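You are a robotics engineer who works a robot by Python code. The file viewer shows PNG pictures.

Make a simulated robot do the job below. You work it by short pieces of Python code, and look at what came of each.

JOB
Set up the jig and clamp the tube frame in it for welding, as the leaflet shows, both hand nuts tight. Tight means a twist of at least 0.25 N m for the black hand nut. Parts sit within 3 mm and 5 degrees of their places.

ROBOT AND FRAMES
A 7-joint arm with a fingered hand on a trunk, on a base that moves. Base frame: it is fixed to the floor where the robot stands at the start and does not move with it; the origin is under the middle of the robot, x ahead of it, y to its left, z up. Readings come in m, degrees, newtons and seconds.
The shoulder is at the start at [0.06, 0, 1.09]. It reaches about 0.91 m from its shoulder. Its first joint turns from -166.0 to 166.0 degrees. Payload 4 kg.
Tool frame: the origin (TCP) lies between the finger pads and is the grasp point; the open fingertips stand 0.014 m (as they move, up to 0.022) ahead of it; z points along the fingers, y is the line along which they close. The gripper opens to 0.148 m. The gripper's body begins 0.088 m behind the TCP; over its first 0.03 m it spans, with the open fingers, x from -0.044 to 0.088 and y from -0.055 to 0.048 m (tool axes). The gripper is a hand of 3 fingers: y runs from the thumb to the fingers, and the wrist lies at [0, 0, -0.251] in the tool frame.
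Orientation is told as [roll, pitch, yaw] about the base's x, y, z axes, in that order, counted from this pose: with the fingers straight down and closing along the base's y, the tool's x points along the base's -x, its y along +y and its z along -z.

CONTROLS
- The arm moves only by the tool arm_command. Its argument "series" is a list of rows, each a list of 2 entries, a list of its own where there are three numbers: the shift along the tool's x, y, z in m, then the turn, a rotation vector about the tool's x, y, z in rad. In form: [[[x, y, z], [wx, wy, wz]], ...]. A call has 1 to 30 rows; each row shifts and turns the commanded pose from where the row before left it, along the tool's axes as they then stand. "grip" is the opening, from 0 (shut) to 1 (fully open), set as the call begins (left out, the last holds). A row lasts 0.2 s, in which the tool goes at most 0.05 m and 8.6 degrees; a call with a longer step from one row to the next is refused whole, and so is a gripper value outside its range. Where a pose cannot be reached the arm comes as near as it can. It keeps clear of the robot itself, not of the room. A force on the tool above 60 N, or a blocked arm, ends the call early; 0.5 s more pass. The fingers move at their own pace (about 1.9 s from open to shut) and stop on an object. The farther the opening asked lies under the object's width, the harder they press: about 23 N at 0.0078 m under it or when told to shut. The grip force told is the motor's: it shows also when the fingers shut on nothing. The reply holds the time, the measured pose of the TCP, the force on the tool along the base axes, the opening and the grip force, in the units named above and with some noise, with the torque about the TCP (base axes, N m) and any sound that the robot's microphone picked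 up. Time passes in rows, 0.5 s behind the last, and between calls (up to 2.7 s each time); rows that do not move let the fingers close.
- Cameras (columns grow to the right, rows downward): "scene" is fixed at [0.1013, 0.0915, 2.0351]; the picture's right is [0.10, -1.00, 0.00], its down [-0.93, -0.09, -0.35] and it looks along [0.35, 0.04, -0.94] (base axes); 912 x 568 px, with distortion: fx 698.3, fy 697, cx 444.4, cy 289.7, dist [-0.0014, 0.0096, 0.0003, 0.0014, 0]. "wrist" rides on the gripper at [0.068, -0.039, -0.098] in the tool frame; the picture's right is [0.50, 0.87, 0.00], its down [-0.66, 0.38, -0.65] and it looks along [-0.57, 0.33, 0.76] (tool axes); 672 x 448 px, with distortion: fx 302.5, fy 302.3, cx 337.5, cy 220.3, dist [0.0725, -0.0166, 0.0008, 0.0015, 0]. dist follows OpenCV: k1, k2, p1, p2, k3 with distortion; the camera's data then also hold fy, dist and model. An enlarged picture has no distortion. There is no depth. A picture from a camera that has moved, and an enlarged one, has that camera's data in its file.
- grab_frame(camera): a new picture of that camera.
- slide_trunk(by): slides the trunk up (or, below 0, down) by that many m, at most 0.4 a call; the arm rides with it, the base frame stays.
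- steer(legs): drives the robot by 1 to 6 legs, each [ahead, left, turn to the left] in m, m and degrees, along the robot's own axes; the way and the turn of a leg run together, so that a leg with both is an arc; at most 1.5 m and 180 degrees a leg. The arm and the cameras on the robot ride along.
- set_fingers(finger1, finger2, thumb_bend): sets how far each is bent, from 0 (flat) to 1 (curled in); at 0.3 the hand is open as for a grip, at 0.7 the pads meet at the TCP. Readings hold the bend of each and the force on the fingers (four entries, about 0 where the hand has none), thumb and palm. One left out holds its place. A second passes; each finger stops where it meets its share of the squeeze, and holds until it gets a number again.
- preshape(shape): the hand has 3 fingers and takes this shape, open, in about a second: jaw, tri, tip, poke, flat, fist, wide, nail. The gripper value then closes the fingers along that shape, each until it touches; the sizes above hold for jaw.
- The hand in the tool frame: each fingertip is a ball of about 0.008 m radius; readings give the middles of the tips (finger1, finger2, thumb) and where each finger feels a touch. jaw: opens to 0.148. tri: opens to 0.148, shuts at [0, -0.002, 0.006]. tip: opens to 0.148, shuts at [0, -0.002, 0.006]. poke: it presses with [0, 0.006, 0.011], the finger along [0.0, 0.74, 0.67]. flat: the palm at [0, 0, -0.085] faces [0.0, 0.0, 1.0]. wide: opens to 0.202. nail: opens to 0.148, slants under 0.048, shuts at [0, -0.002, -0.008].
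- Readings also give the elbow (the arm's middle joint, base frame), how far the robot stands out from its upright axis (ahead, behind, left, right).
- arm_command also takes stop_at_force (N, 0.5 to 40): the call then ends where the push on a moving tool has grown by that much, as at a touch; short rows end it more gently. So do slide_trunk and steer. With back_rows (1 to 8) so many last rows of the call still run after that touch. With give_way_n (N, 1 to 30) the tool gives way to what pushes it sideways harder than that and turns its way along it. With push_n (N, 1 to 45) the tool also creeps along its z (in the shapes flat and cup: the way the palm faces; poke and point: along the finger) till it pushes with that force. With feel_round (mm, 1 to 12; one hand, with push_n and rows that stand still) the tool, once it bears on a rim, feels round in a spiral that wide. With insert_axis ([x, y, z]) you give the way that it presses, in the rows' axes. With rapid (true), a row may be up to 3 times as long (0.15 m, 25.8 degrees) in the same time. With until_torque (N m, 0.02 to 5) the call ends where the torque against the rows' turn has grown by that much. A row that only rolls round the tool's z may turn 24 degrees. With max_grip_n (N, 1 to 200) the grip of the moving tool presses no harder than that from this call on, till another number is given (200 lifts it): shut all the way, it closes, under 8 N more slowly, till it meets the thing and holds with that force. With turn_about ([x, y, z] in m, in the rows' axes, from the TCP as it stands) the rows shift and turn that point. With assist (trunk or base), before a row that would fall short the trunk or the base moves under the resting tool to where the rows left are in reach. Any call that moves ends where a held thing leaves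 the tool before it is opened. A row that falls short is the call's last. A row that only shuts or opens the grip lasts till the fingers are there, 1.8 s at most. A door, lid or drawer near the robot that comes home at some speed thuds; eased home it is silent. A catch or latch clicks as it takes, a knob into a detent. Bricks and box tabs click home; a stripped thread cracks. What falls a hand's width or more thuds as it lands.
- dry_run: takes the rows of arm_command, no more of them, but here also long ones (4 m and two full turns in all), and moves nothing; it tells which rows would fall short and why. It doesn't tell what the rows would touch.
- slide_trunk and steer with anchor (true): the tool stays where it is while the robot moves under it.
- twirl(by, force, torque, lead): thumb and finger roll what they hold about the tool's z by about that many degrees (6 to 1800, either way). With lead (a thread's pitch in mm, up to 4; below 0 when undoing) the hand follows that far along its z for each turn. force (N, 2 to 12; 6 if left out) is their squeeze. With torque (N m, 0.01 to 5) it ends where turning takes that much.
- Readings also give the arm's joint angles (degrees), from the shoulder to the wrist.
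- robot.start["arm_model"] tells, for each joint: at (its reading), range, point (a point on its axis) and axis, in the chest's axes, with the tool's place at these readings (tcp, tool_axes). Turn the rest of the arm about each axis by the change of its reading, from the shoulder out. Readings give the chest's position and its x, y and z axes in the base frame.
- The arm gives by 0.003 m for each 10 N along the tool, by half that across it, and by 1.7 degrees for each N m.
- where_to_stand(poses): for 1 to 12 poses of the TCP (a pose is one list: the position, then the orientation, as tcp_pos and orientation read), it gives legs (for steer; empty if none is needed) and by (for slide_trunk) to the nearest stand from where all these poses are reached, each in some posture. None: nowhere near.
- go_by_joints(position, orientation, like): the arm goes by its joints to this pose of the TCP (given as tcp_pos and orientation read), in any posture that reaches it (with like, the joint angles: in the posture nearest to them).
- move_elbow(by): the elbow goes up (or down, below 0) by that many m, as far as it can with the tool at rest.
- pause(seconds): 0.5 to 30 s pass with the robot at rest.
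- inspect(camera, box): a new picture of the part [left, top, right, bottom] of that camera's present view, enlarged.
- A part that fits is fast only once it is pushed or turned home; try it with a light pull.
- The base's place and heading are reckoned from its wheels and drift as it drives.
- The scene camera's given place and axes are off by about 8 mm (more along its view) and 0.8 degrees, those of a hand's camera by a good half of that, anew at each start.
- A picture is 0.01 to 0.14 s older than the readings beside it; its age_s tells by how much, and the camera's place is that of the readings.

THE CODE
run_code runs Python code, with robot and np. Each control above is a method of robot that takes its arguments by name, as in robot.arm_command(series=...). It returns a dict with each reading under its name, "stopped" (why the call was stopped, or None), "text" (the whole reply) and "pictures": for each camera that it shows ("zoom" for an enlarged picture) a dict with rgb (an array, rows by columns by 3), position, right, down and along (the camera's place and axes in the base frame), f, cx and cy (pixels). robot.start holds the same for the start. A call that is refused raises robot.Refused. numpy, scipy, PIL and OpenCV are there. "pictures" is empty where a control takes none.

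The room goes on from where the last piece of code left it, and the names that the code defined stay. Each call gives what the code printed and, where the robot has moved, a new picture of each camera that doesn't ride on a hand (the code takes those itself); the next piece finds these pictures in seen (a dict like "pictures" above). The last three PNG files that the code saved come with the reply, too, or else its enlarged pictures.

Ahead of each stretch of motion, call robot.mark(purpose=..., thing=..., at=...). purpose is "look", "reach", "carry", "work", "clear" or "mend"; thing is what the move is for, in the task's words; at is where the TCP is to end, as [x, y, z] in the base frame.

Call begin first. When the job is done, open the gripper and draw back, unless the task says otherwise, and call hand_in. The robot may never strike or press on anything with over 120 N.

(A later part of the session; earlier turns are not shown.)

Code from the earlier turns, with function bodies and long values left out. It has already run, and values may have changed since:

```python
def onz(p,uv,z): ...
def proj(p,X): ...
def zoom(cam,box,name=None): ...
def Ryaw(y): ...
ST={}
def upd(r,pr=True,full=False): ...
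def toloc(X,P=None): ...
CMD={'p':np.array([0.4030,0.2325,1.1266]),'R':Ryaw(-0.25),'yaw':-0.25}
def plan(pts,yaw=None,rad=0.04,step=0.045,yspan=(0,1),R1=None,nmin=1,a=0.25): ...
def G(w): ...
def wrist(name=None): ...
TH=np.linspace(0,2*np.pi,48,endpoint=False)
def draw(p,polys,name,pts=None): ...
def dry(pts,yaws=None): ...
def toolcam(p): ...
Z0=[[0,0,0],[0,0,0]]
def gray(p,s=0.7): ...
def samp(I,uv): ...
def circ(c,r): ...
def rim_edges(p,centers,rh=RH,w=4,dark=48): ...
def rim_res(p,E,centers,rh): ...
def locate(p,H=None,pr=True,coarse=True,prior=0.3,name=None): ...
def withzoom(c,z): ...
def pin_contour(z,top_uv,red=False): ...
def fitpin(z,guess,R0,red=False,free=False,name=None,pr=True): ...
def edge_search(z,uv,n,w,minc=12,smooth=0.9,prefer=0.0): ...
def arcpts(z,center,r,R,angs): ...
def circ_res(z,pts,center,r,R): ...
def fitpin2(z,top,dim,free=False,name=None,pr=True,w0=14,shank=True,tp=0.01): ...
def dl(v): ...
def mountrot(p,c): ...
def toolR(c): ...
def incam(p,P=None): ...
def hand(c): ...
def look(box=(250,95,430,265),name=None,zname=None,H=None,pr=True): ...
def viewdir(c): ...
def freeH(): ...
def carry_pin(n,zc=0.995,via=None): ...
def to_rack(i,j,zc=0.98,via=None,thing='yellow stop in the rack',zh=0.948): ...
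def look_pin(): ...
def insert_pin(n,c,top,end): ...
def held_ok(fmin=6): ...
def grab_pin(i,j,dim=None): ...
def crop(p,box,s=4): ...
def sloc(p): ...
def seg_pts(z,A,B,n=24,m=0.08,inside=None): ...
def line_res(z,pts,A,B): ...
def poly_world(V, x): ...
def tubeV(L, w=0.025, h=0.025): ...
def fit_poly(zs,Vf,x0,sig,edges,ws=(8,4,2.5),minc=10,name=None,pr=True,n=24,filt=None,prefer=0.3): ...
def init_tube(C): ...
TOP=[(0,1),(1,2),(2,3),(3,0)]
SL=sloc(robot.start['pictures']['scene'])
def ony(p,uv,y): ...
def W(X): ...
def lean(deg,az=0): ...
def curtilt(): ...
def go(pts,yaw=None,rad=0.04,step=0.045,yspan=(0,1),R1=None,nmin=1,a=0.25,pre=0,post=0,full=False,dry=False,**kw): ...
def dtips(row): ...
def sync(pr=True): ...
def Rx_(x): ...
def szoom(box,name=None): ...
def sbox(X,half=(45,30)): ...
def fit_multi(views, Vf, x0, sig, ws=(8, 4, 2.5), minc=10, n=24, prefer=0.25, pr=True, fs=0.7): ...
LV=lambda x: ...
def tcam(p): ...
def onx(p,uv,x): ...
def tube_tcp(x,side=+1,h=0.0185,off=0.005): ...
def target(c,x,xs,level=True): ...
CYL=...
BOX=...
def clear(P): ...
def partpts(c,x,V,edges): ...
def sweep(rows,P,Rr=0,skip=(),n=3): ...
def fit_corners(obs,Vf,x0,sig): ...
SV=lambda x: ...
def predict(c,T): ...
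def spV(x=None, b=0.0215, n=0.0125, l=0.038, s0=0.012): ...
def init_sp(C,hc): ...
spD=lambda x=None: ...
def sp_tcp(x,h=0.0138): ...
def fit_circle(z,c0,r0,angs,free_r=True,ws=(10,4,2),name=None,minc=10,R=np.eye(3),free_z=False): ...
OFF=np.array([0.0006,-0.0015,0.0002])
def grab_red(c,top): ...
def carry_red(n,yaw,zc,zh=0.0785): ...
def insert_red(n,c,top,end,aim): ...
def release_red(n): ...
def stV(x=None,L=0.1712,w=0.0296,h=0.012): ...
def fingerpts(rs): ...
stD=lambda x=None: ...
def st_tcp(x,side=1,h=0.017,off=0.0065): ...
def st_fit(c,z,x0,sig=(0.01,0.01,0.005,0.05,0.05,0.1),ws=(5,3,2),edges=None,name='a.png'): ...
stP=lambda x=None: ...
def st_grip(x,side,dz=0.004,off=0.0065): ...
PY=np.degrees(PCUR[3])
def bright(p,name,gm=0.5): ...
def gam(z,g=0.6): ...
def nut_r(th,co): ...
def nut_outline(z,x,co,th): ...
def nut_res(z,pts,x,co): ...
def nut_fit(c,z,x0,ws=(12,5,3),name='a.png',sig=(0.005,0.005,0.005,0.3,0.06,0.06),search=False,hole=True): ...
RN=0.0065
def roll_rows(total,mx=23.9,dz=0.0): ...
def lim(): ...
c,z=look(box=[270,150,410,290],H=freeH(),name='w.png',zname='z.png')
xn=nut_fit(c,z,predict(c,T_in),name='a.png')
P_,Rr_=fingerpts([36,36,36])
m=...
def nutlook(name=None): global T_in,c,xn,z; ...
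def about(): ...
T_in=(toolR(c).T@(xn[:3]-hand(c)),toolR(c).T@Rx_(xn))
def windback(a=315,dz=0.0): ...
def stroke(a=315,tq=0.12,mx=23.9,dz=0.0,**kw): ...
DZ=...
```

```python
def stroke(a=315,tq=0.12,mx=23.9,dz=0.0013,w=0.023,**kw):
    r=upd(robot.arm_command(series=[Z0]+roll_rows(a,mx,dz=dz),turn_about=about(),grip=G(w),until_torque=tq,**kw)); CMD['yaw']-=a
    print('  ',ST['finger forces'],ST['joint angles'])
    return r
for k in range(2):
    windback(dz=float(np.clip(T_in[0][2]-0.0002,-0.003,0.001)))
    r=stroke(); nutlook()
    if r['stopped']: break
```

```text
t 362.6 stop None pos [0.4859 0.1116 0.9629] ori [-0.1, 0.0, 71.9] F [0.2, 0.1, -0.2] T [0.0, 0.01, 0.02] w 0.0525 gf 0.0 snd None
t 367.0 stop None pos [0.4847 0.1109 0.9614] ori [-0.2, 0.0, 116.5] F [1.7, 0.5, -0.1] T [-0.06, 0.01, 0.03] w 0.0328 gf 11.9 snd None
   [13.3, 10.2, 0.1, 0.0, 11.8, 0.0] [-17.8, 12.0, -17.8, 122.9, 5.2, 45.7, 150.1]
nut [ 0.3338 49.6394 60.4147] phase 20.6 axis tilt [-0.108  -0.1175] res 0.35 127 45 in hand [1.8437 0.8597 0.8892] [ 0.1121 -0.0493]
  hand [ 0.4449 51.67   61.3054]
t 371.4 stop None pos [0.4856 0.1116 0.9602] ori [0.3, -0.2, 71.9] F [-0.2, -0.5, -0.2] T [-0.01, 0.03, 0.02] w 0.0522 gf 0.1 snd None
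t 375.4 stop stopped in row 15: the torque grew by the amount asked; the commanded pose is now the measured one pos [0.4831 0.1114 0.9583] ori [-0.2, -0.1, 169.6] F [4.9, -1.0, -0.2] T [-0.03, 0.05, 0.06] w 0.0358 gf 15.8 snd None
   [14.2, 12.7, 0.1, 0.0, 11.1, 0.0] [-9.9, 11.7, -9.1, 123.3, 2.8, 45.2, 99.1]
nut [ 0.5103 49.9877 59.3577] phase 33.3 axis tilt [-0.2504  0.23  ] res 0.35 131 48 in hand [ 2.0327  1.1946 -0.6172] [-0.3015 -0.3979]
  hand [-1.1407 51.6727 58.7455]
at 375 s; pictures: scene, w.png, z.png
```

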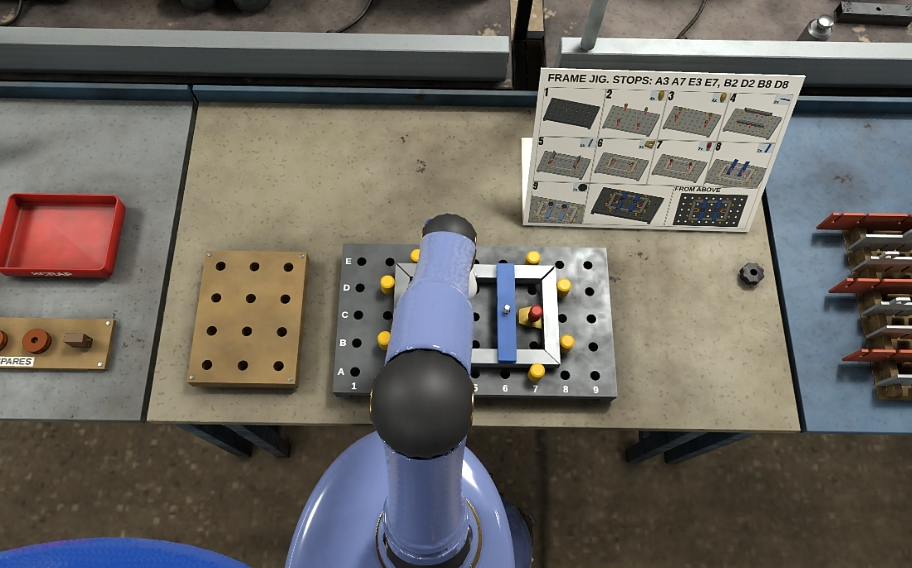

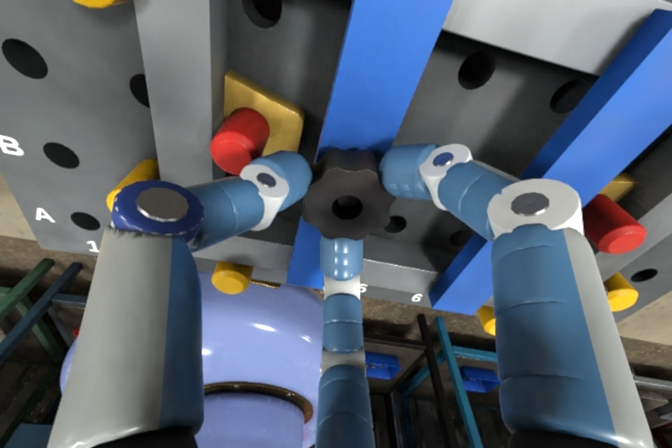

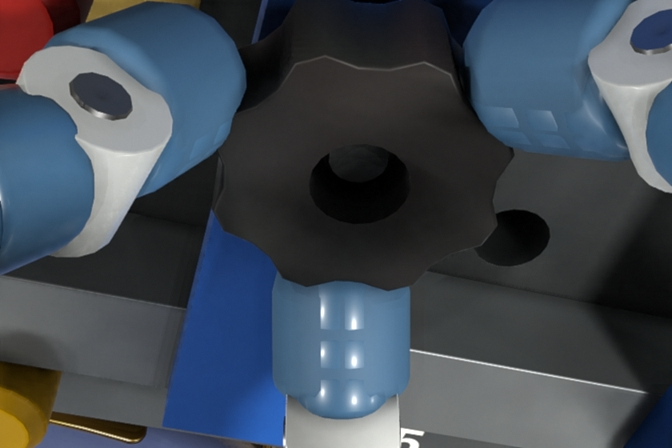

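```python
CMD['yaw']=ST['orientation'][2]-360; sync(False)
sh=(CMD['R'].T@dl([0.001,0,0])).tolist()
rows=[Z0,[sh,[0,0,np.radians(2.5)]]]+[[[0,0,0],[0,0,np.radians(2.5)]]]*21
ph0=(np.degrees(xn[3]),ST['orientation'][2])
r=upd(robot.arm_command(series=rows,turn_about=about(),grip=G(0.014),max_grip_n=30,until_torque=0.45),full=True)
nutlook('a.png'); print('nut turned',np.degrees(xn[3])-ph0[0],'hand turned',ST['orientation'][2]-ph0[1])
```

```text
t: 378.6
tcp_pos: [0.4865, 0.1108, 0.9582]
orientation: [0.2, -0.2, 154.1]
contact_force: [3.3, -0.7, 0.7]
ft_torque: [0.02, 0.09, 0.46]
gripper_width: 0.0361
gripper_force: 23.2
shape: jaw
bend: [0.62, 0.62, 0.61]
finger forces: [22.1, 23.4, 0.0, 0.0, 17.0, 0.1]
fingertips: [[0.0215, 0.0084, 0.0054], [-0.0198, 0.0143, 0.0053], [-0.0002, -0.022, 0.0043]]
touch: [[0.0161, 0.0082, 0.0056], [-0.016, 0.011, 0.0052], [-0.0009, -0.0177, 0.0045]]
joint angles: [-12.0, 12.3, -11.3, 122.6, 3.2, 45.5, 114.3]
elbow: [0.2314, 0.1139, 1.4138]
joints allow a turn about the tool's z of: [60.0, -300.0]
trunk travel left (down, up): [-0.524, 0.066]
robot x, y, heading: [0.0654, 0.1017, -0.2]
stands out: [0.53, 0.333, 0.327, 0.327]
chest position: [0.0649, 0.103, 1.0893]
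chest axes: [[1.0, -0.0038, -0.0003], [0.0038, 1.0, 0.0001], [0.0003, -0.0001, 1.0]]
stopped in row 9: the torque grew by the amount asked; the commanded pose is now the measured one
nut [-1.3387 48.3704 55.2561] phase 19.6 axis tilt [ 5.0714 -0.5532] res 0.43 41 7 in hand [-0.6062  3.227   2.7856] [ 4.4525 -2.0938]
  hand [ 0.8415 50.8295 58.0383]
nut turned -13.752558347955727 hand turned -15.5
at 379 s; pictures: scene, w.png, z.png, a.png
```

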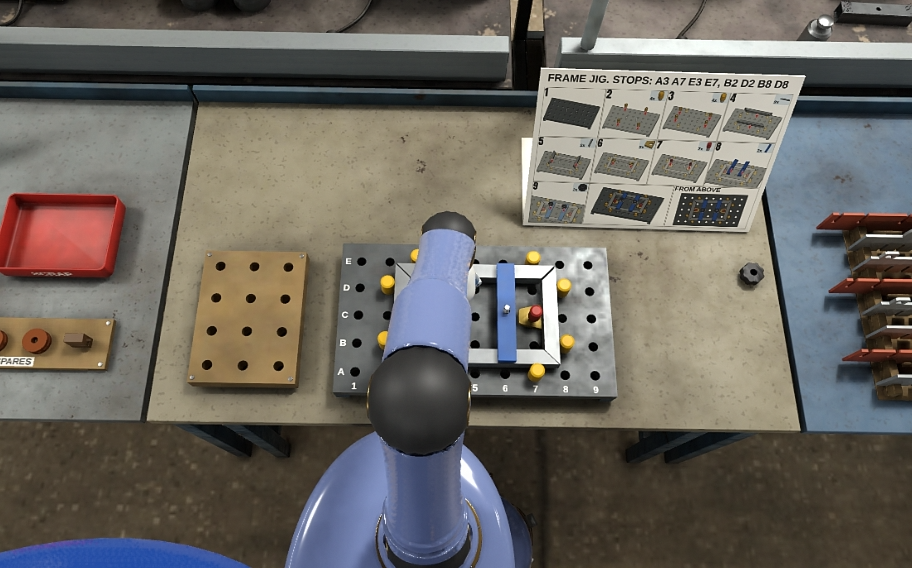

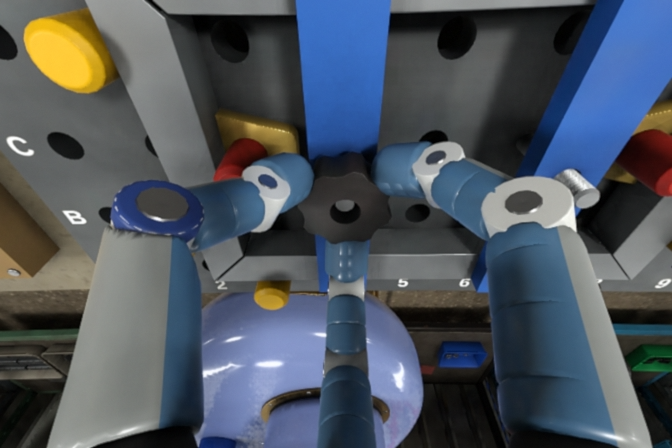

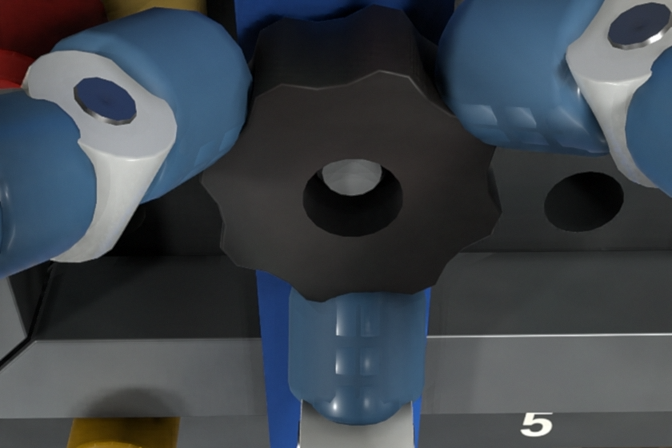

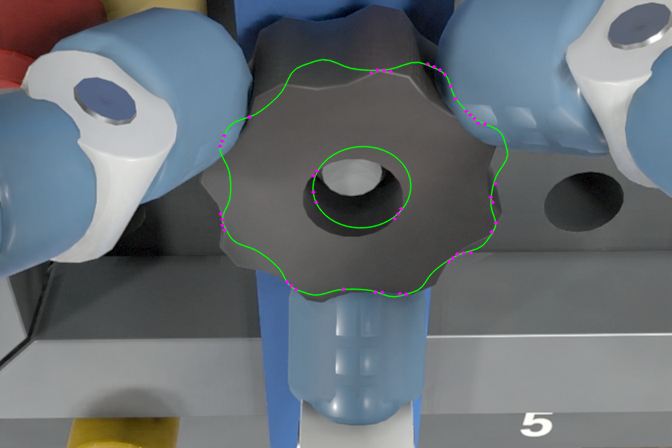

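```python
xn=nut_fit(c,z,np.array([0.0003,0.0498,0.0593,np.radians(33),0,0]),name='b.png',search=True,ws=(8,5,3)); T_in=(toolR(c).T@(xn[:3]-hand(c)),toolR(c).T@Rx_(xn))
V=poly_world(stD(),np.array([0,0.05,0.037,np.pi/2,0,0])); V2=poly_world(stD(),np.array([0,-0.05,0.037,np.pi/2,0,0]))
draw(c,[np.vstack([proj(c,np.linspace(v[a],v[b_],12)) for a,b_ in TOP]) for v in (V,V2)],'a.png')
```

```text
nut [-0.154  49.6676 58.8356] phase 30.6 axis tilt [ 0.0086 -0.3479] res 0.36 124 47 in hand [-0.2637  1.5079 -0.7958] [-0.0035  0.3198]
at 379 s; pictures: b.png, a.png
```

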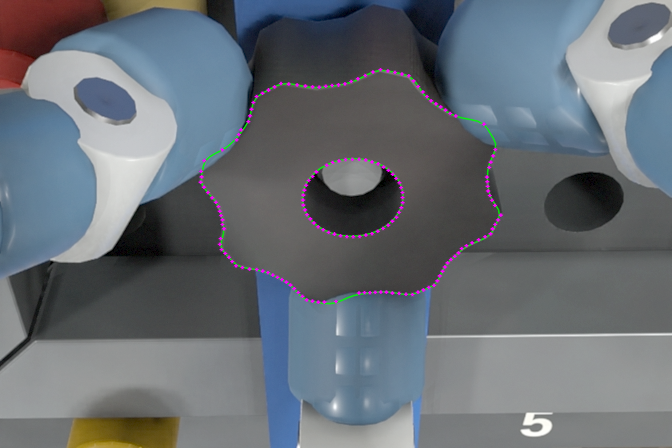

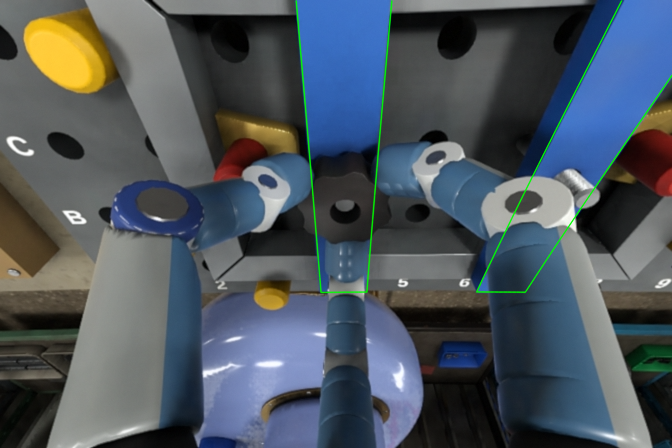

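```python
CMD['yaw']=ST['orientation'][2]-360; sync(False)
h0=toloc(CMD['p']-OFF); print(h0,CMD['yaw'])
robot.mark(purpose='clear',thing='left hand nut',at=W([0,0.05,0.115]).tolist())
go([W([0,0.05,0.075]),W([0,0.04,0.118])],CMD['yaw']+25,rad=0.02,step=0.015,yspan=(0.4,1),R1=np.zeros(3),pre=1,grip=G(0.058))
CYL[8]=(np.array([0,0.05]),0.02,0.0595)
s=szoom([700,150,912,430],'s.png')
for uv in [(818,222),(828,290),(843,357)]:
    print(uv,[np.round(onz(SL,np.array(uv,float),h),3) for h in (-0.038,0.03,0.1)])
c,z=look(box=[230,150,450,330],H=freeH(),name='w.png',zname='z.png')
xn=nut_fit(c,z,xn,ws=(8,5,3),name=None)
```

```text
[-0.0001  0.0514  0.059 ] -206.96082861898364
t 381.4 stop None pos [0.4854 0.0986 1.0169] ori [0.2, -0.3, 178.2] F [-0.3, -0.8, 0.2] T [-0.02, 0.01, 0.01] w 0.0577 gf 0.1 snd None
  rows 7 meas-cmd mm [-0.1165 -1.3324 -0.8281]
(818, 222) [array([ 0.212, -0.647, -0.038]), array([ 0.178, -0.606,  0.03 ]), array([ 0.142, -0.564,  0.1  ])]
(828, 290) [array([ 0.075, -0.641, -0.038]), array([ 0.049, -0.6  ,  0.03 ]), array([ 0.021, -0.559,  0.1  ])]
(843, 357) [array([-0.05 , -0.644, -0.038]), array([-0.069, -0.604,  0.03 ]), array([-0.089, -0.561,  0.1  ])]
locate: holes 9 dq mm [-0.2237  0.0847  0.1926] deg [ 0.0296  0.0444 -0.0762] rh 7.99 res 0.066
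hand in plate frame [  0.6635  39.8529 117.4531] tilt [-0.1727  0.0505]  cmd-hand [-0.0733 -1.408   0.7469]
Traceback (most recent call last):
  File "code144", line 10, in <module>
    xn=nut_fit(c,z,xn,ws=(8,5,3),name=None)
  File "code26", line 19, in circ_res
    d=ray(z,pts); o=np.array(z['position']); nz=R[:,2]; t=((center-o)@nz)/(d@nz); v=o+d*t[:,None]-center; rr=np.linalg.norm(v,axis=1)
  File "code5", line 13, in ray
    n=cv2.undistortPoints(uv.reshape(-1,1,2),K(p),D(p)).reshape(-1,2)
      ~~~~~~~~~~~~~~~~~~~^^^^^^^^^^^^^^^^^^^^^^^^^^^^^^
cv2.error: OpenCV(4.12.0) /io/opencv/modules/calib3d/src/undistort.dispatch.cpp:347: error: (-215:Assertion failed) CV_IS_MAT(_src) && CV_IS_MAT(_dst) && (_src->rows == 1 || _src->cols == 1) && (_dst->rows == 1 || _dst->cols == 1) && _src->cols + _src->rows - 1 == _dst->rows + _dst->cols - 1 && (CV_MAT_TYPE(_src->type) == CV_32FC2 || CV_MAT_TYPE(_src->type) == CV_64FC2) && (CV_MAT_TYPE(_dst->type) == CV_32FC2 || CV_MAT_TYPE(_dst->type) == CV_64FC2) in function 'cvUndistortPointsInternal'
at 381 s; pictures: scene, s.png, w.png, z.png
```

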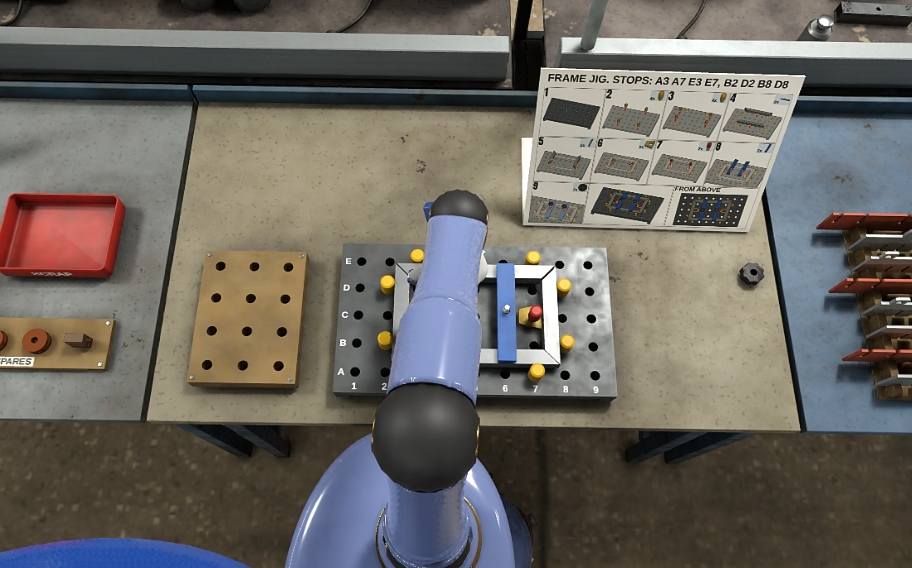

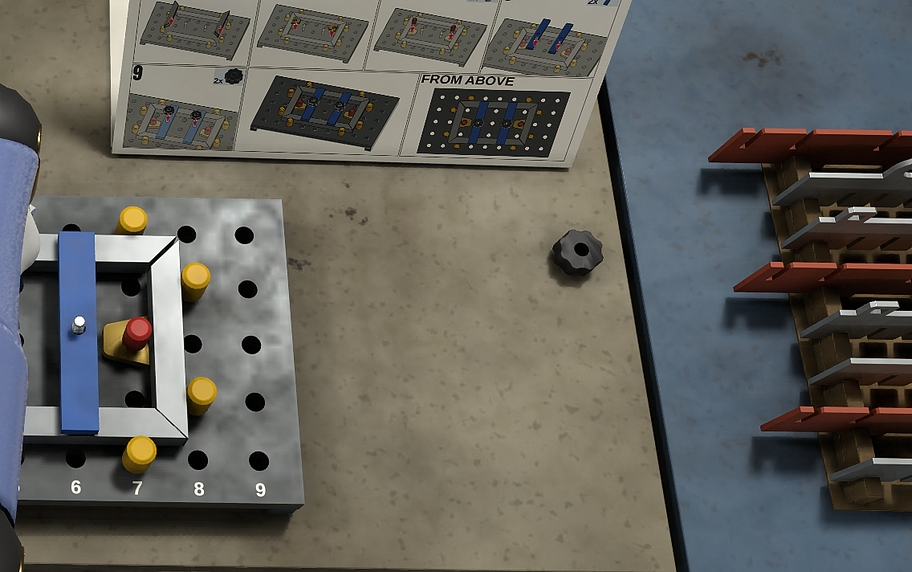

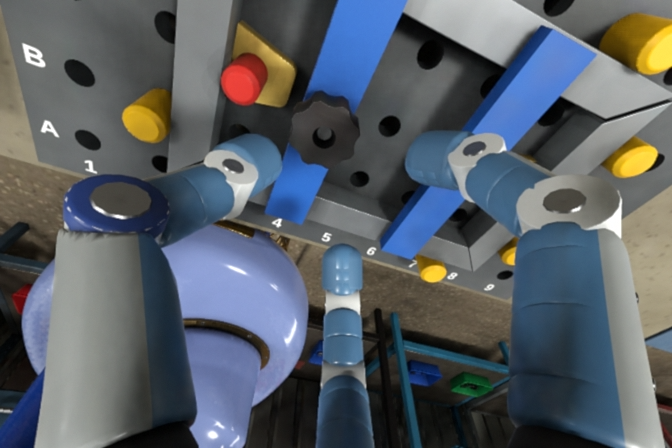

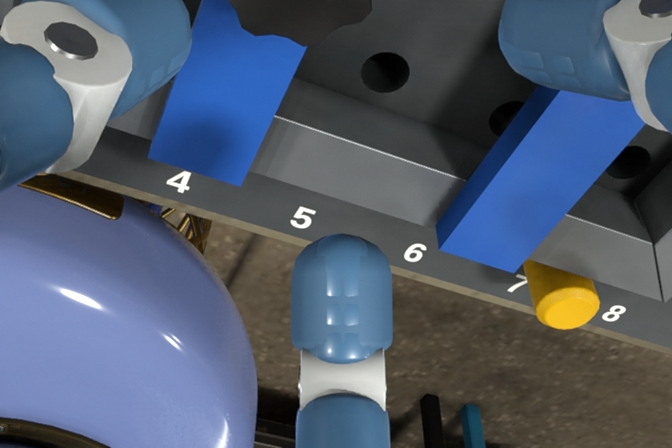

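```python
z=withzoom(c,zoom('wrist',[265,80,385,175])); xnL=nut_fit(c,z,xn,ws=(8,5,3),name='a.png')
N2=np.array([0.0986,-0.5007,-0.0165])
print(dry([W(N2+[0,0,0.1]),W(N2)],[CMD['yaw']+90,-30+PY]))
print(robot.where_to_stand(poses=[W(N2).tolist()+[0,0,-25],W(N2+[0,0,0.09]).tolist()+[0,0,-25],W([0,-0.05,0.06]).tolist()+[0,0,75]])['text'])
```

```text
nut [ 0.4309 49.8476 59.9063] phase 31.7 axis tilt [-0.5469  0.0375] res 0.29 141 46 in hand [-1.2115 -9.8701 57.556 ] [-0.725 -0.004]
would fall short: row 1, 2 (row 1: the arm is stretched; short by 0.1 m and 16.0 degrees; no clear posture reaches the last pose from here; it does with the base 0.2 m ahead and 0.0 to the left; with assist the robot looks for a place from which the rows are in reach)
legs: [[0.225, -0.225, 0.0]]
by: -0.2
at 381 s; pictures: scene, a.png
```

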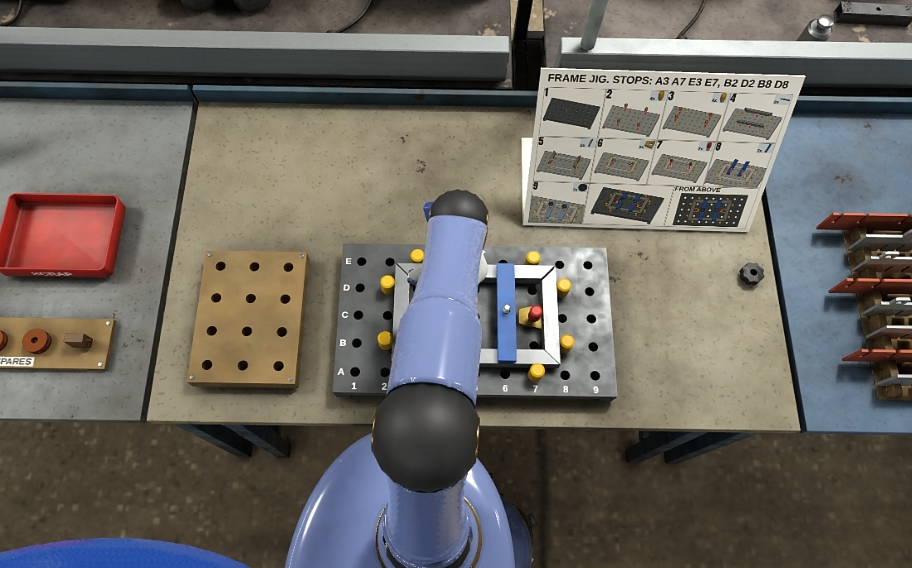

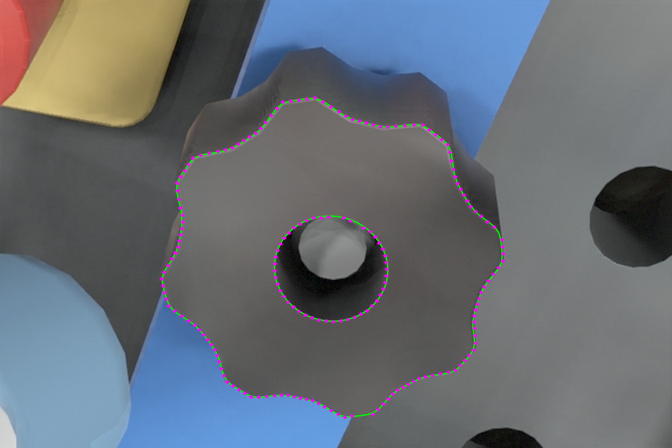

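```python
robot.mark(purpose='reach',thing='second black hand nut',at=W(N2).tolist())
r=upd(robot.steer(legs=[[0.0,-0.19,0.0]])); print(ST['robot x, y, heading'],ST['chest position'])
sync()
c,z=look(box=[230,100,450,280],H=freeH(),name='w.png')
print(toloc(CMD['p']-OFF)-hand(c))
```

```text
t 383.2 stop None pos [ 0.485  -0.0853  1.0179] ori [0.1, -0.3, 177.5] F [-0.2, 0.1, 0.1] T [0.0, -0.02, 0.0] w 0.0577 gf 0.0 snd None
[0.0616, -0.0858, -0.5] [0.0639, -0.0814, 1.0896]
sync: moved belief by [  -0.9873 -187.0818   -0.2529] deg [-0.0343  0.2297 -0.3949] meas-cmd [0.4707 1.8494 0.4247]
locate: holes 8 dq mm [-0.7093 -2.3615 -1.4181] deg [0.1386 0.1065 0.187 ] rh 8.01 res 0.069
hand in plate frame [ -15.533  -148.3372  117.1529] tilt [-0.3022  0.142 ]  cmd-hand [-0.4236  0.3948  0.7942]
[-0.0009  0.002   0.0006]
at 383 s; pictures: scene, w.png
```

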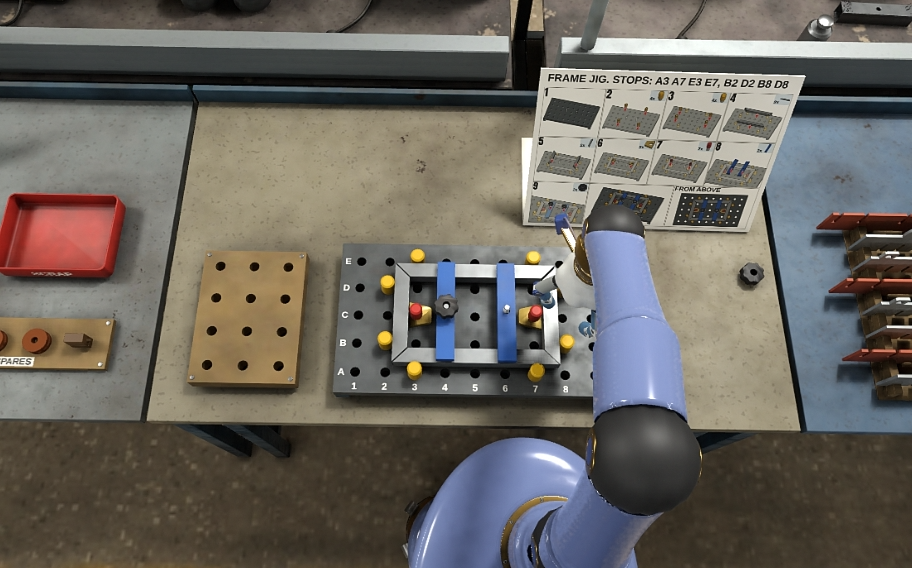

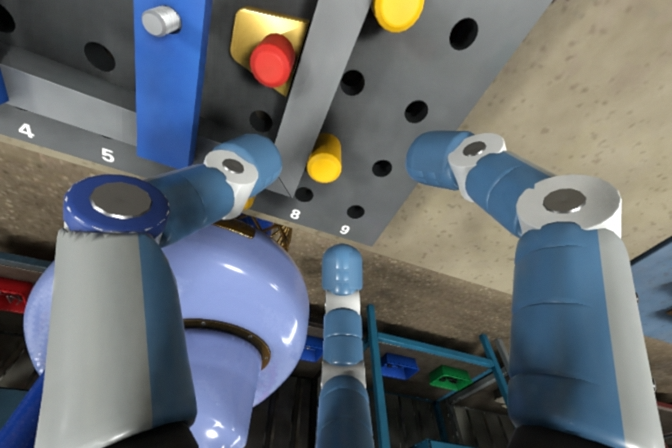

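```python
print(spD() if callable(spD) else spD)
zb=withzoom(c,zoom('wrist',[205,0,355,100],'z.png'))
sz=szoom([365,240,585,390],'s.png')
```

```text
[[-0.012   0.0217  0.    ]
 [-0.012  -0.0217  0.    ]
 [ 0.0256 -0.0128  0.    ]
 [ 0.0256  0.0128  0.    ]
 [-0.012   0.0217 -0.01  ]
 [-0.012  -0.0217 -0.01  ]
 [ 0.0256 -0.0128 -0.01  ]
 [ 0.0256  0.0128 -0.01  ]]
at 383 s; pictures: z.png, s.png
```

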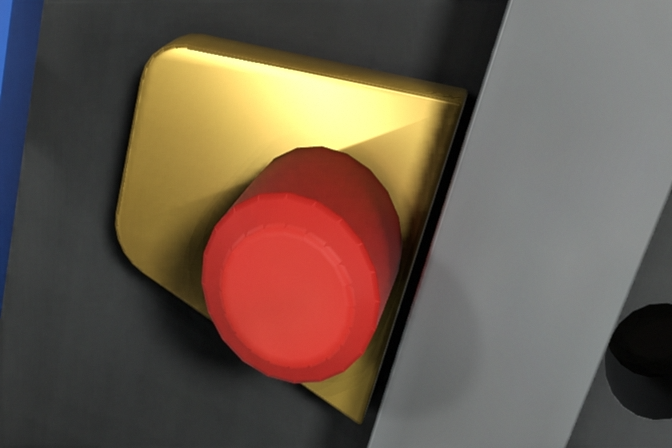

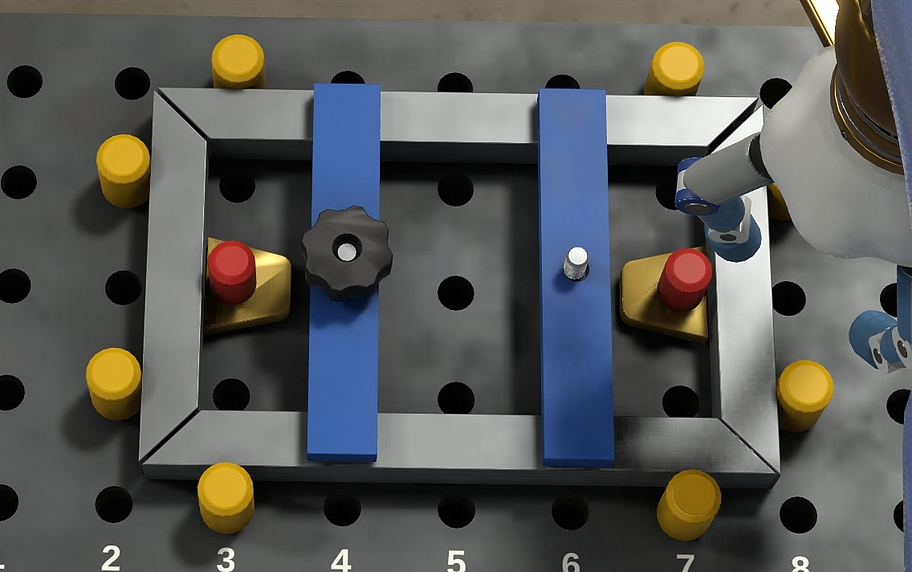

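```python
OFF=OFF+dl(toloc(CMD['p']-OFF)-hand(c))*np.array([1,1,0.5]); print(OFF)
BOX['nextrack']=(-0.1,0.25,-0.9,-0.595,0.04)
pts=[W(N2+[-0.02,0.07,0.10]),W(N2+[0,0,0.06]),W(N2+[0,0,0.026])]
rows,p_,R_,y_=plan(pts,-45+PY,0.06,0.045,(0.0,0.9),np.zeros(3),1,0.2); print(len(rows),CMD['yaw'])
assert sweep(rows,*fingerpts([37,37,37]),n=4)>0.01
txt=robot.dry_run(series=rows+[[[0,0,0.028],[0,0,0]]])['text']; print(txt[:200]); assert 'every row' in txt
go(pts,-45+PY,rad=0.06,step=0.045,yspan=(0.0,0.9),R1=np.zeros(3),a=0.2)
w=wrist('w.png'); c=incam(w); z=withzoom(c,zoom('wrist',[275,100,415,230],'z.png')); print(hand(c),toloc(CMD['p']-OFF))
draw(z,[arcpts(z,N2,RN,np.eye(3),TH)[0]],'a.png')
```

```text
[-0.0004  0.0004  0.0005]
23 -182.3558119576823
clearance [('nextrack', (0.0382, 22)), ('leaflet', (0.0545, 22)), ('cyl14', (0.0645, 1)), ('cyl6', (0.0694, 4))]
every row is in reach
fingertips at the last pose, as now bent (base frame): [[0.615, -0.394, 0.875], [0.664, -0.435, 0.875], [0.604, -0.457, 0.875]]
t 388.1 stop None pos [ 0.6269 -0.4283  0.9099] ori [-0.1, 0.1, -40.3] F [0.2, 1.0, 0.4] T [0.01, -0.01, -0.02] w 0.0577 gf 0.1 snd None
  rows 23 meas-cmd mm [-0.4044  0.6113  0.3748]
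[ 0.0981 -0.5013  0.0085] [ 0.0986 -0.5007  0.0095]
at 388 s; pictures: scene, w.png, z.png, a.png
```

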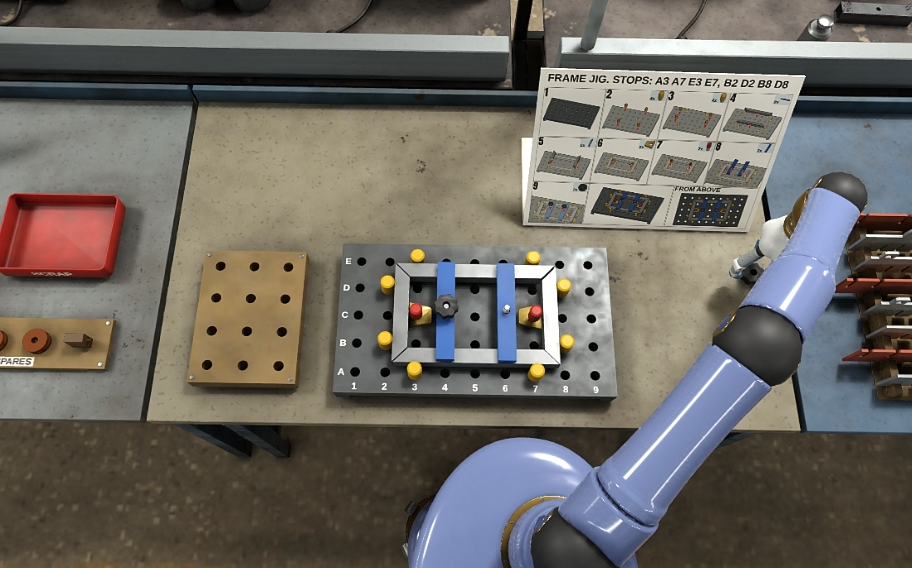

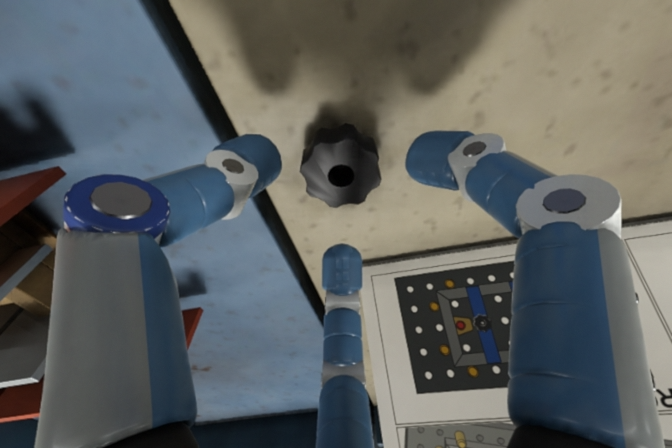

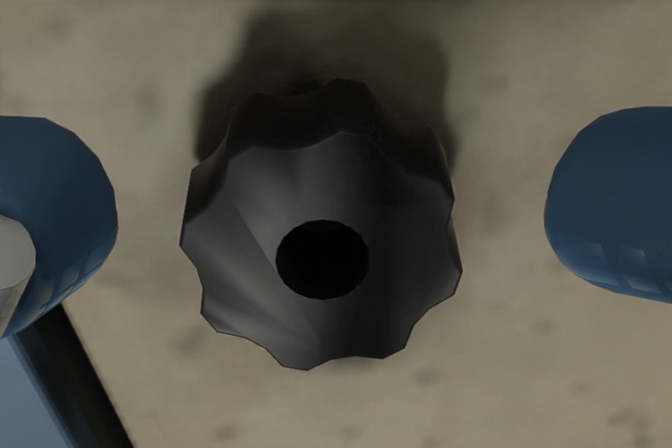

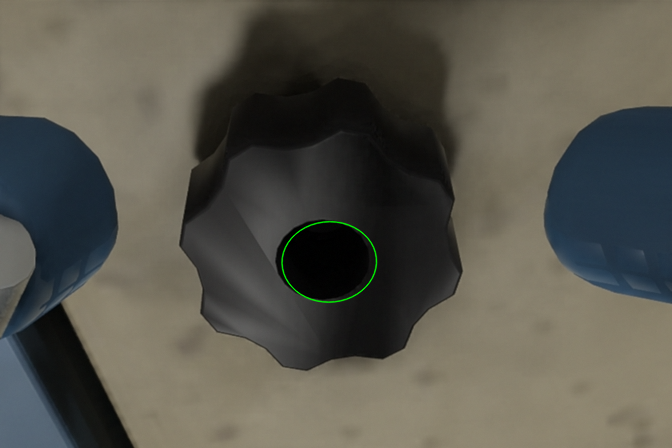

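```python
xn=nut_fit(c,z,np.r_[onz(z,np.array([322.5,259.]),-0.018),np.radians(18.4),0,0],ws=(8,5,3))
d=xn[:3]-hand(c)+[0,0,0.0005]; print(d*1000); assert np.linalg.norm(d[:2])<0.004 and 0.023<-d[2]<0.031
r=go([CMD['p']+dl(d)],step=0.007,stop_at_force=3)
assert not r['stopped']
upd(robot.arm_command(series=[Z0]*2,grip=G(0.026),max_grip_n=16))
print(ST['fingertips'],ST['finger forces'])
w=wrist('w.png'); c=incam(w); z=withzoom(c,zoom('wrist',[270,150,410,290],'z.png'))
xh=fit_circle(gam(z),hand(c),RN,TH,minc=4,free_r=False,free_z=True,ws=(20,6,3))
xn=nut_fit(c,z,np.r_[xh[:3],xn[3],0,0])
```

```text
nut [  98.7465 -501.6802  -17.6302] phase 17.9 axis tilt [0.6318 0.1742] res 0.26 138 48 in hand [-0.7337  0.1807 26.16  ] [-0.2437  0.5025]
[  0.5993  -0.3862 -25.6612]
t 389.8 stop None pos [ 0.6274 -0.4294  0.8846] ori [-0.1, 0.1, -40.3] F [-0.2, 0.9, -0.7] T [0.04, 0.0, -0.01] w 0.0577 gf 0.0 snd None
  rows 5 meas-cmd mm [-0.5334 -0.1532  0.736 ]
t 390.9 stop None pos [ 0.6275 -0.4295  0.8841] ori [-0.1, 0.1, -40.3] F [-0.5, -0.8, -0.2] T [0.02, -0.03, -0.02] w 0.0364 gf 14.5 snd None
[[0.0202, 0.0129, 0.0054], [-0.0213, 0.0113, 0.0051], [0.0001, -0.0253, 0.0048]] [11.1, 12.0, 0.0, 0.1, 10.9, 0.1]
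circle [  98.1041 -502.353   -15.0634    6.5   ] res 0.28 48
nut [  98.0031 -502.3233  -14.9379] phase 17.5 axis tilt [-0.3667 -0.9563] res 0.28 112 48 in hand [-0.661  -0.5139 -0.6391] [-0.3558 -1.0491]
at 391 s; pictures: scene, w.png, z.png, a.png
```

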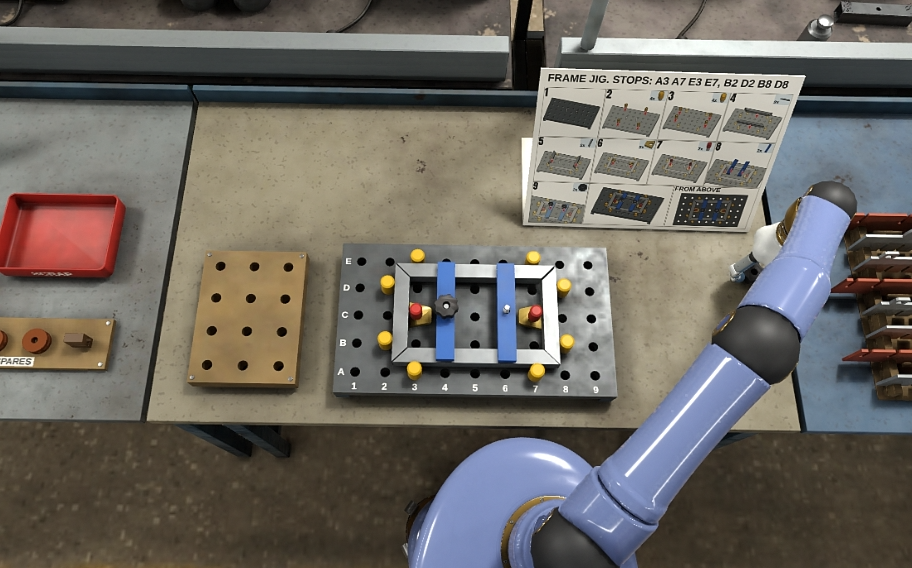

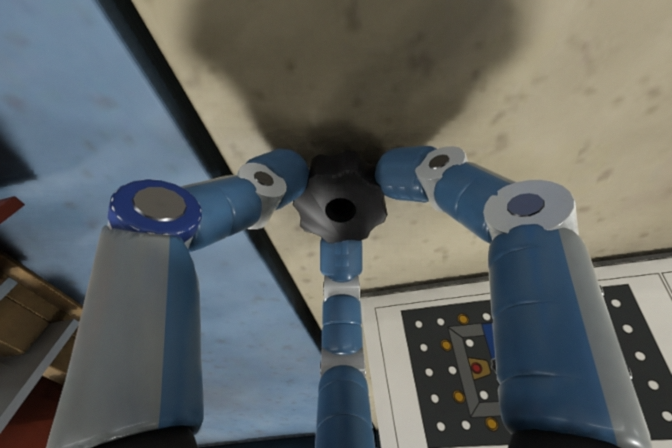

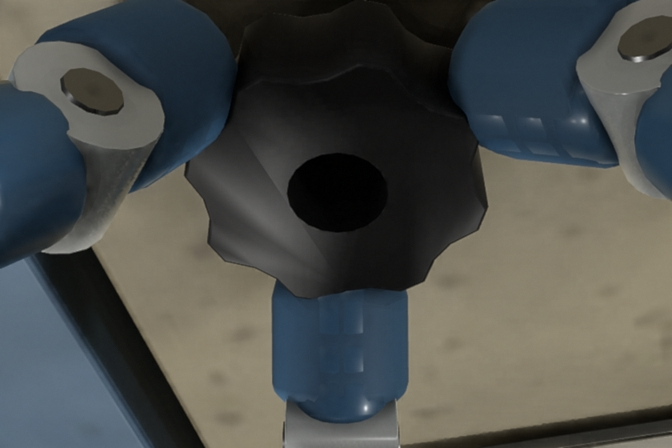

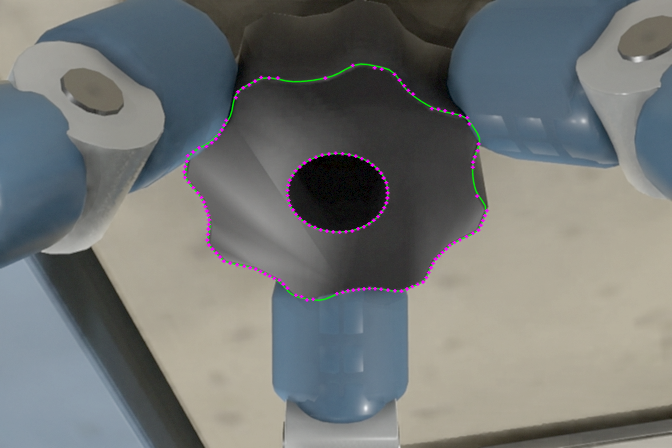

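```python
T_in=((xn[:3]-hand(c))@toolR(c),toolR(c).T@Rx_(xn))
yw=80+PY; t=W([0,-0.05,0.0805])-Ryaw(yw)@T_in[0]
h0=toloc(CMD['p']-OFF)
pts=[W(h0+[-0.002,0.002,0.075]),W([0.05,-0.27,0.105]),t+dl([0.004,-0.03,0.017]),t]
rows,p_,R_,y_=plan(pts,yw,0.05,0.04,(0.12,0.95),np.zeros(3),1,0.25); print(len(rows))
assert sweep(rows,*fingerpts([24,24,24]))>0.005
assert sweep(rows,np.array([[0,0,0.021]]+[[0.02*np.cos(a),0.02*np.sin(a),0.015] for a in TH]))>0.003
txt=robot.dry_run(series=rows)['text']; print(txt[:100]); assert 'every row' in txt
robot.mark(purpose='carry',thing='second black hand nut onto the right stud',at=W([0,-0.05,0.065]).tolist())
go(pts,yw,rad=0.05,step=0.04,yspan=(0.12,0.95),R1=np.zeros(3))
print(ST['finger forces'],ST['joint angles'],lim())
c,z=look(box=[270,150,410,290],H=freeH(),name='w.png',zname='z.png')
xn=nut_fit(c,z,predict(c,T_in))
```

```text
25
clearance [('cyl9', (0.0177, 23)), ('strapR', (0.0279, 24)), ('cyl14', (0.0342, 23))]
clearance [('cyl9', (0.0054, 24)), ('strapR', (0.0219, 24)), ('cyl14', (0.0326, 23))]
every row is in reach
fingertips at the last pose, as now bent (base frame): [[0.477, -0.008, 0.975]
t 396.2 stop None pos [0.491  0.0116 0.9795] ori [0.2, 0.1, 84.7] F [-0.2, 0.2, -1.5] T [0.0, -0.04, 0.0] w 0.0364 gf 11.2 snd None
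  rows 25 meas-cmd mm [-0.3352  0.0778 -0.3862]
[9.4, 11.5, 0.1, 0.0, 8.9, 0.0] [21.6, 16.0, 41.6, 117.5, -13.6, 51.3, -147.8] [340.0, -70.0]
locate: holes 4 dq mm [-1.1792 -2.228  -1.3268] deg [ 0.0051 -0.0107  0.2138] rh 7.84 res 0.068
hand in plate frame [ -1.8689 -51.2499  79.3228] tilt [-0.0134 -0.0998]  cmd-hand [0.7634 1.1835 1.0353]
nut [ -1.8258 -49.6886  79.6138] phase 7.0 axis tilt [1.3073 0.2767] res 0.32 132 48 in hand [-1.5457  0.2211 -0.2938] [-0.3928 -1.2455]
at 396 s; pictures: scene, w.png, z.png, a.png
```

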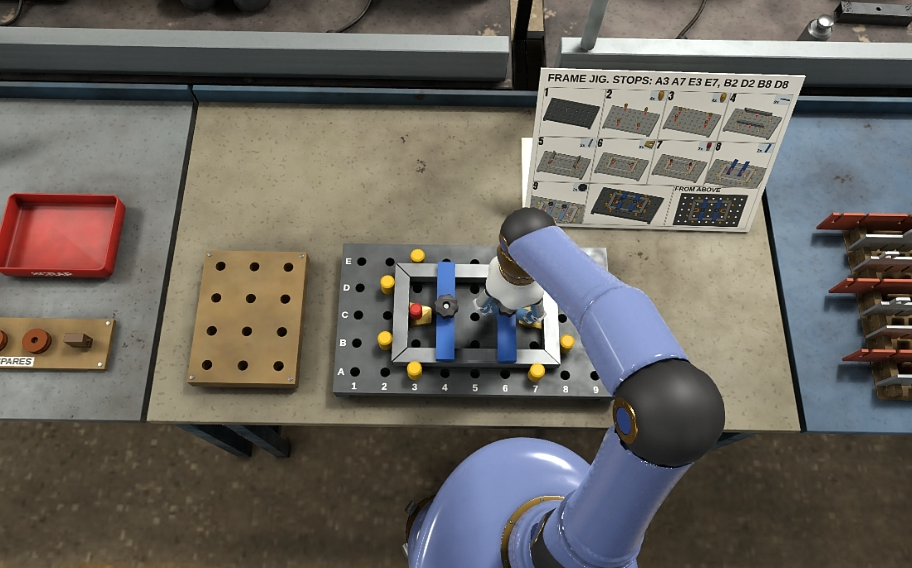

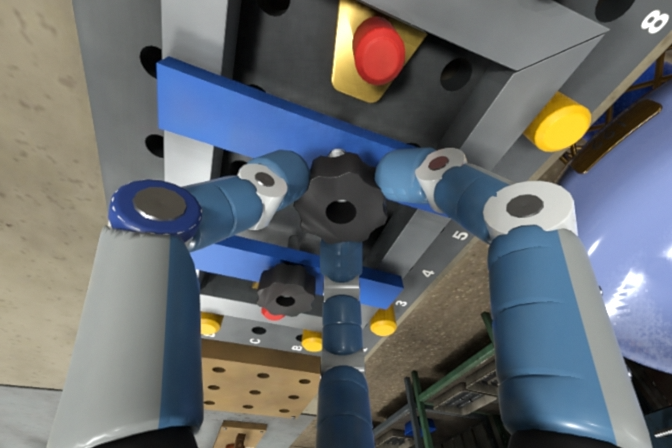

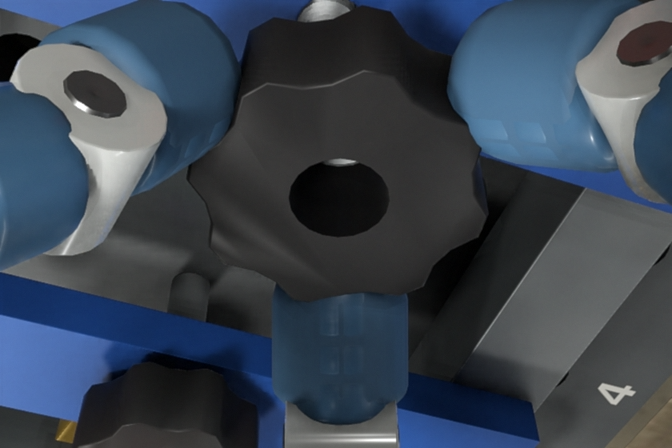

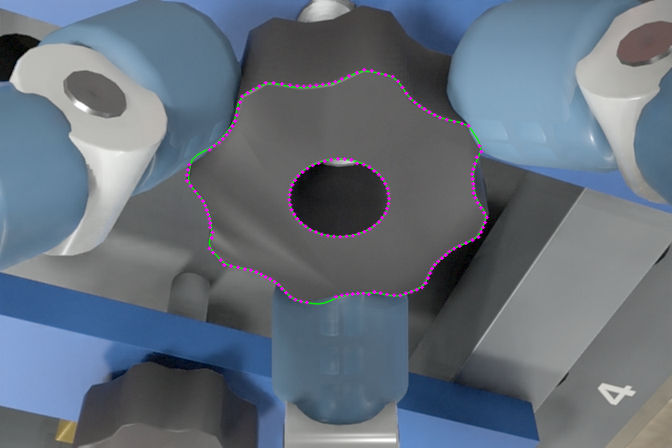

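```python
zz=withzoom(c,zoom('wrist',[295,120,385,180]))
draw(gam(zz),[arcpts(zz,np.array([0,-0.05,h]),0.005,np.eye(3),TH)[0] for h in (0.037,0.045)],'b.png')
zl=withzoom(c,zoom('wrist',[230,235,340,325])); bright(zl,'z.png',0.5)
xx=nut_fit(c,zl,xnL,ws=(6,4,3),name='a.png',sig=(0.005,0.005,0.0003,0.3,0.002,0.002))
print(sorted(set(c['E'][:,2])))
```

```text
nut [-0.3272 49.9783 58.9708] phase 31.5 axis tilt [-0.1135  0.2271] res 0.29 134 46 in hand [-100.0706   15.5745   20.1752] [-0.104   0.1465]
[np.float64(7.0), np.float64(14.0), np.float64(29.0), np.float64(30.0)]
at 396 s; pictures: b.png, z.png, a.png
```

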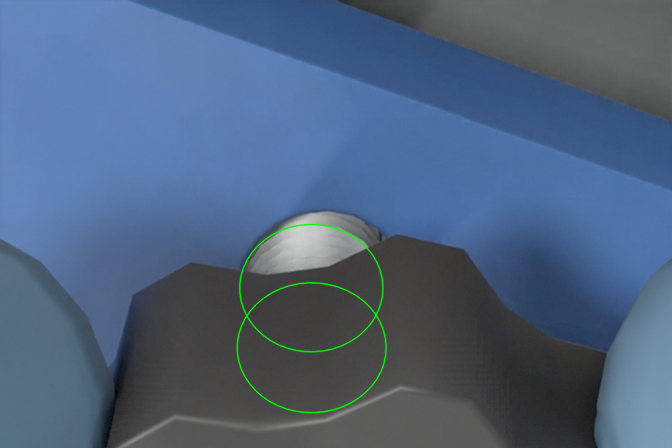

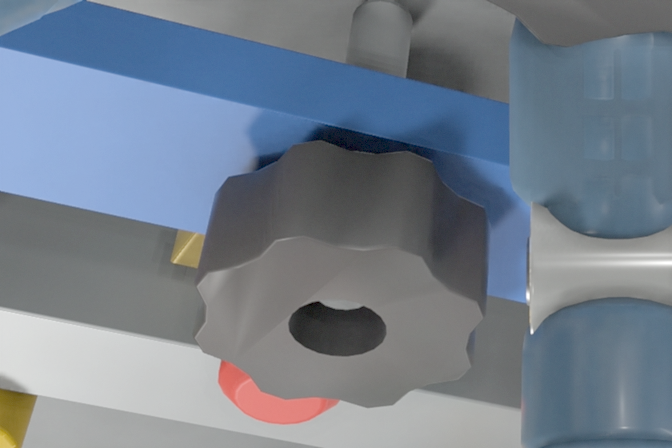

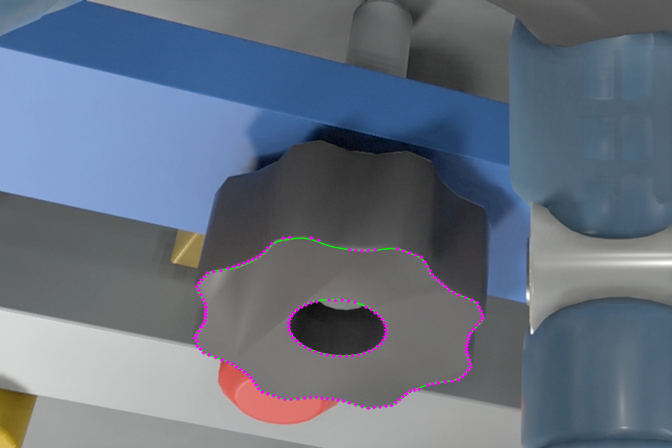

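```python
T_in=((xn[:3]-hand(c))@toolR(c),toolR(c).T@Rx_(xn))
d=np.array([-0.0003,-0.0505,0.0772])-xn[:3]; print(d*1000)
t1=CMD['p']+dl(d); t2=t1+[0,0,-0.0145]
r=go([t1,t2],rad=0.001,step=0.002,stop_at_force=3)
if r['stopped']: sync()
print(ST['finger forces'],ST['fingertips'])
nutlook('a.png')
```

```text
[ 1.5258 -0.8114 -2.4138]
t 399.1 stop stopped in row 12: the force on the tool changed by as much as was asked; the commanded pose now lies on the row's line, as far along as the tool got pos [0.494  0.0113 0.9643] ori [0.1, 0.0, 84.7] F [0.1, -0.3, 1.6] T [0.0, -0.02, -0.01] w 0.0363 gf 14.5 snd None
  rows 12 meas-cmd mm [1.0773 0.4608 1.3277]
sync: moved belief by [ 0.3137 -0.1723  1.6026] deg [-0.0173  0.0399  0.0279] meas-cmd [ 0.7637  0.6331 -0.2749]
[11.0, 13.4, 0.0, 0.0, 11.2, 0.0] [[0.0202, 0.0129, 0.0054], [-0.0208, 0.0123, 0.0048], [-0.0002, -0.0243, 0.0054]]
nut [ -0.311  -50.2438  65.2634] phase 7.6 axis tilt [ 0.2813 -0.1416] res 0.39 134 48 in hand [-1.3401  0.5964 -0.4379] [ 0.0863 -0.4962]
  hand [  0.0525 -51.6654  64.8274]
at 399 s; pictures: scene, w.png, z.png, a.png
```

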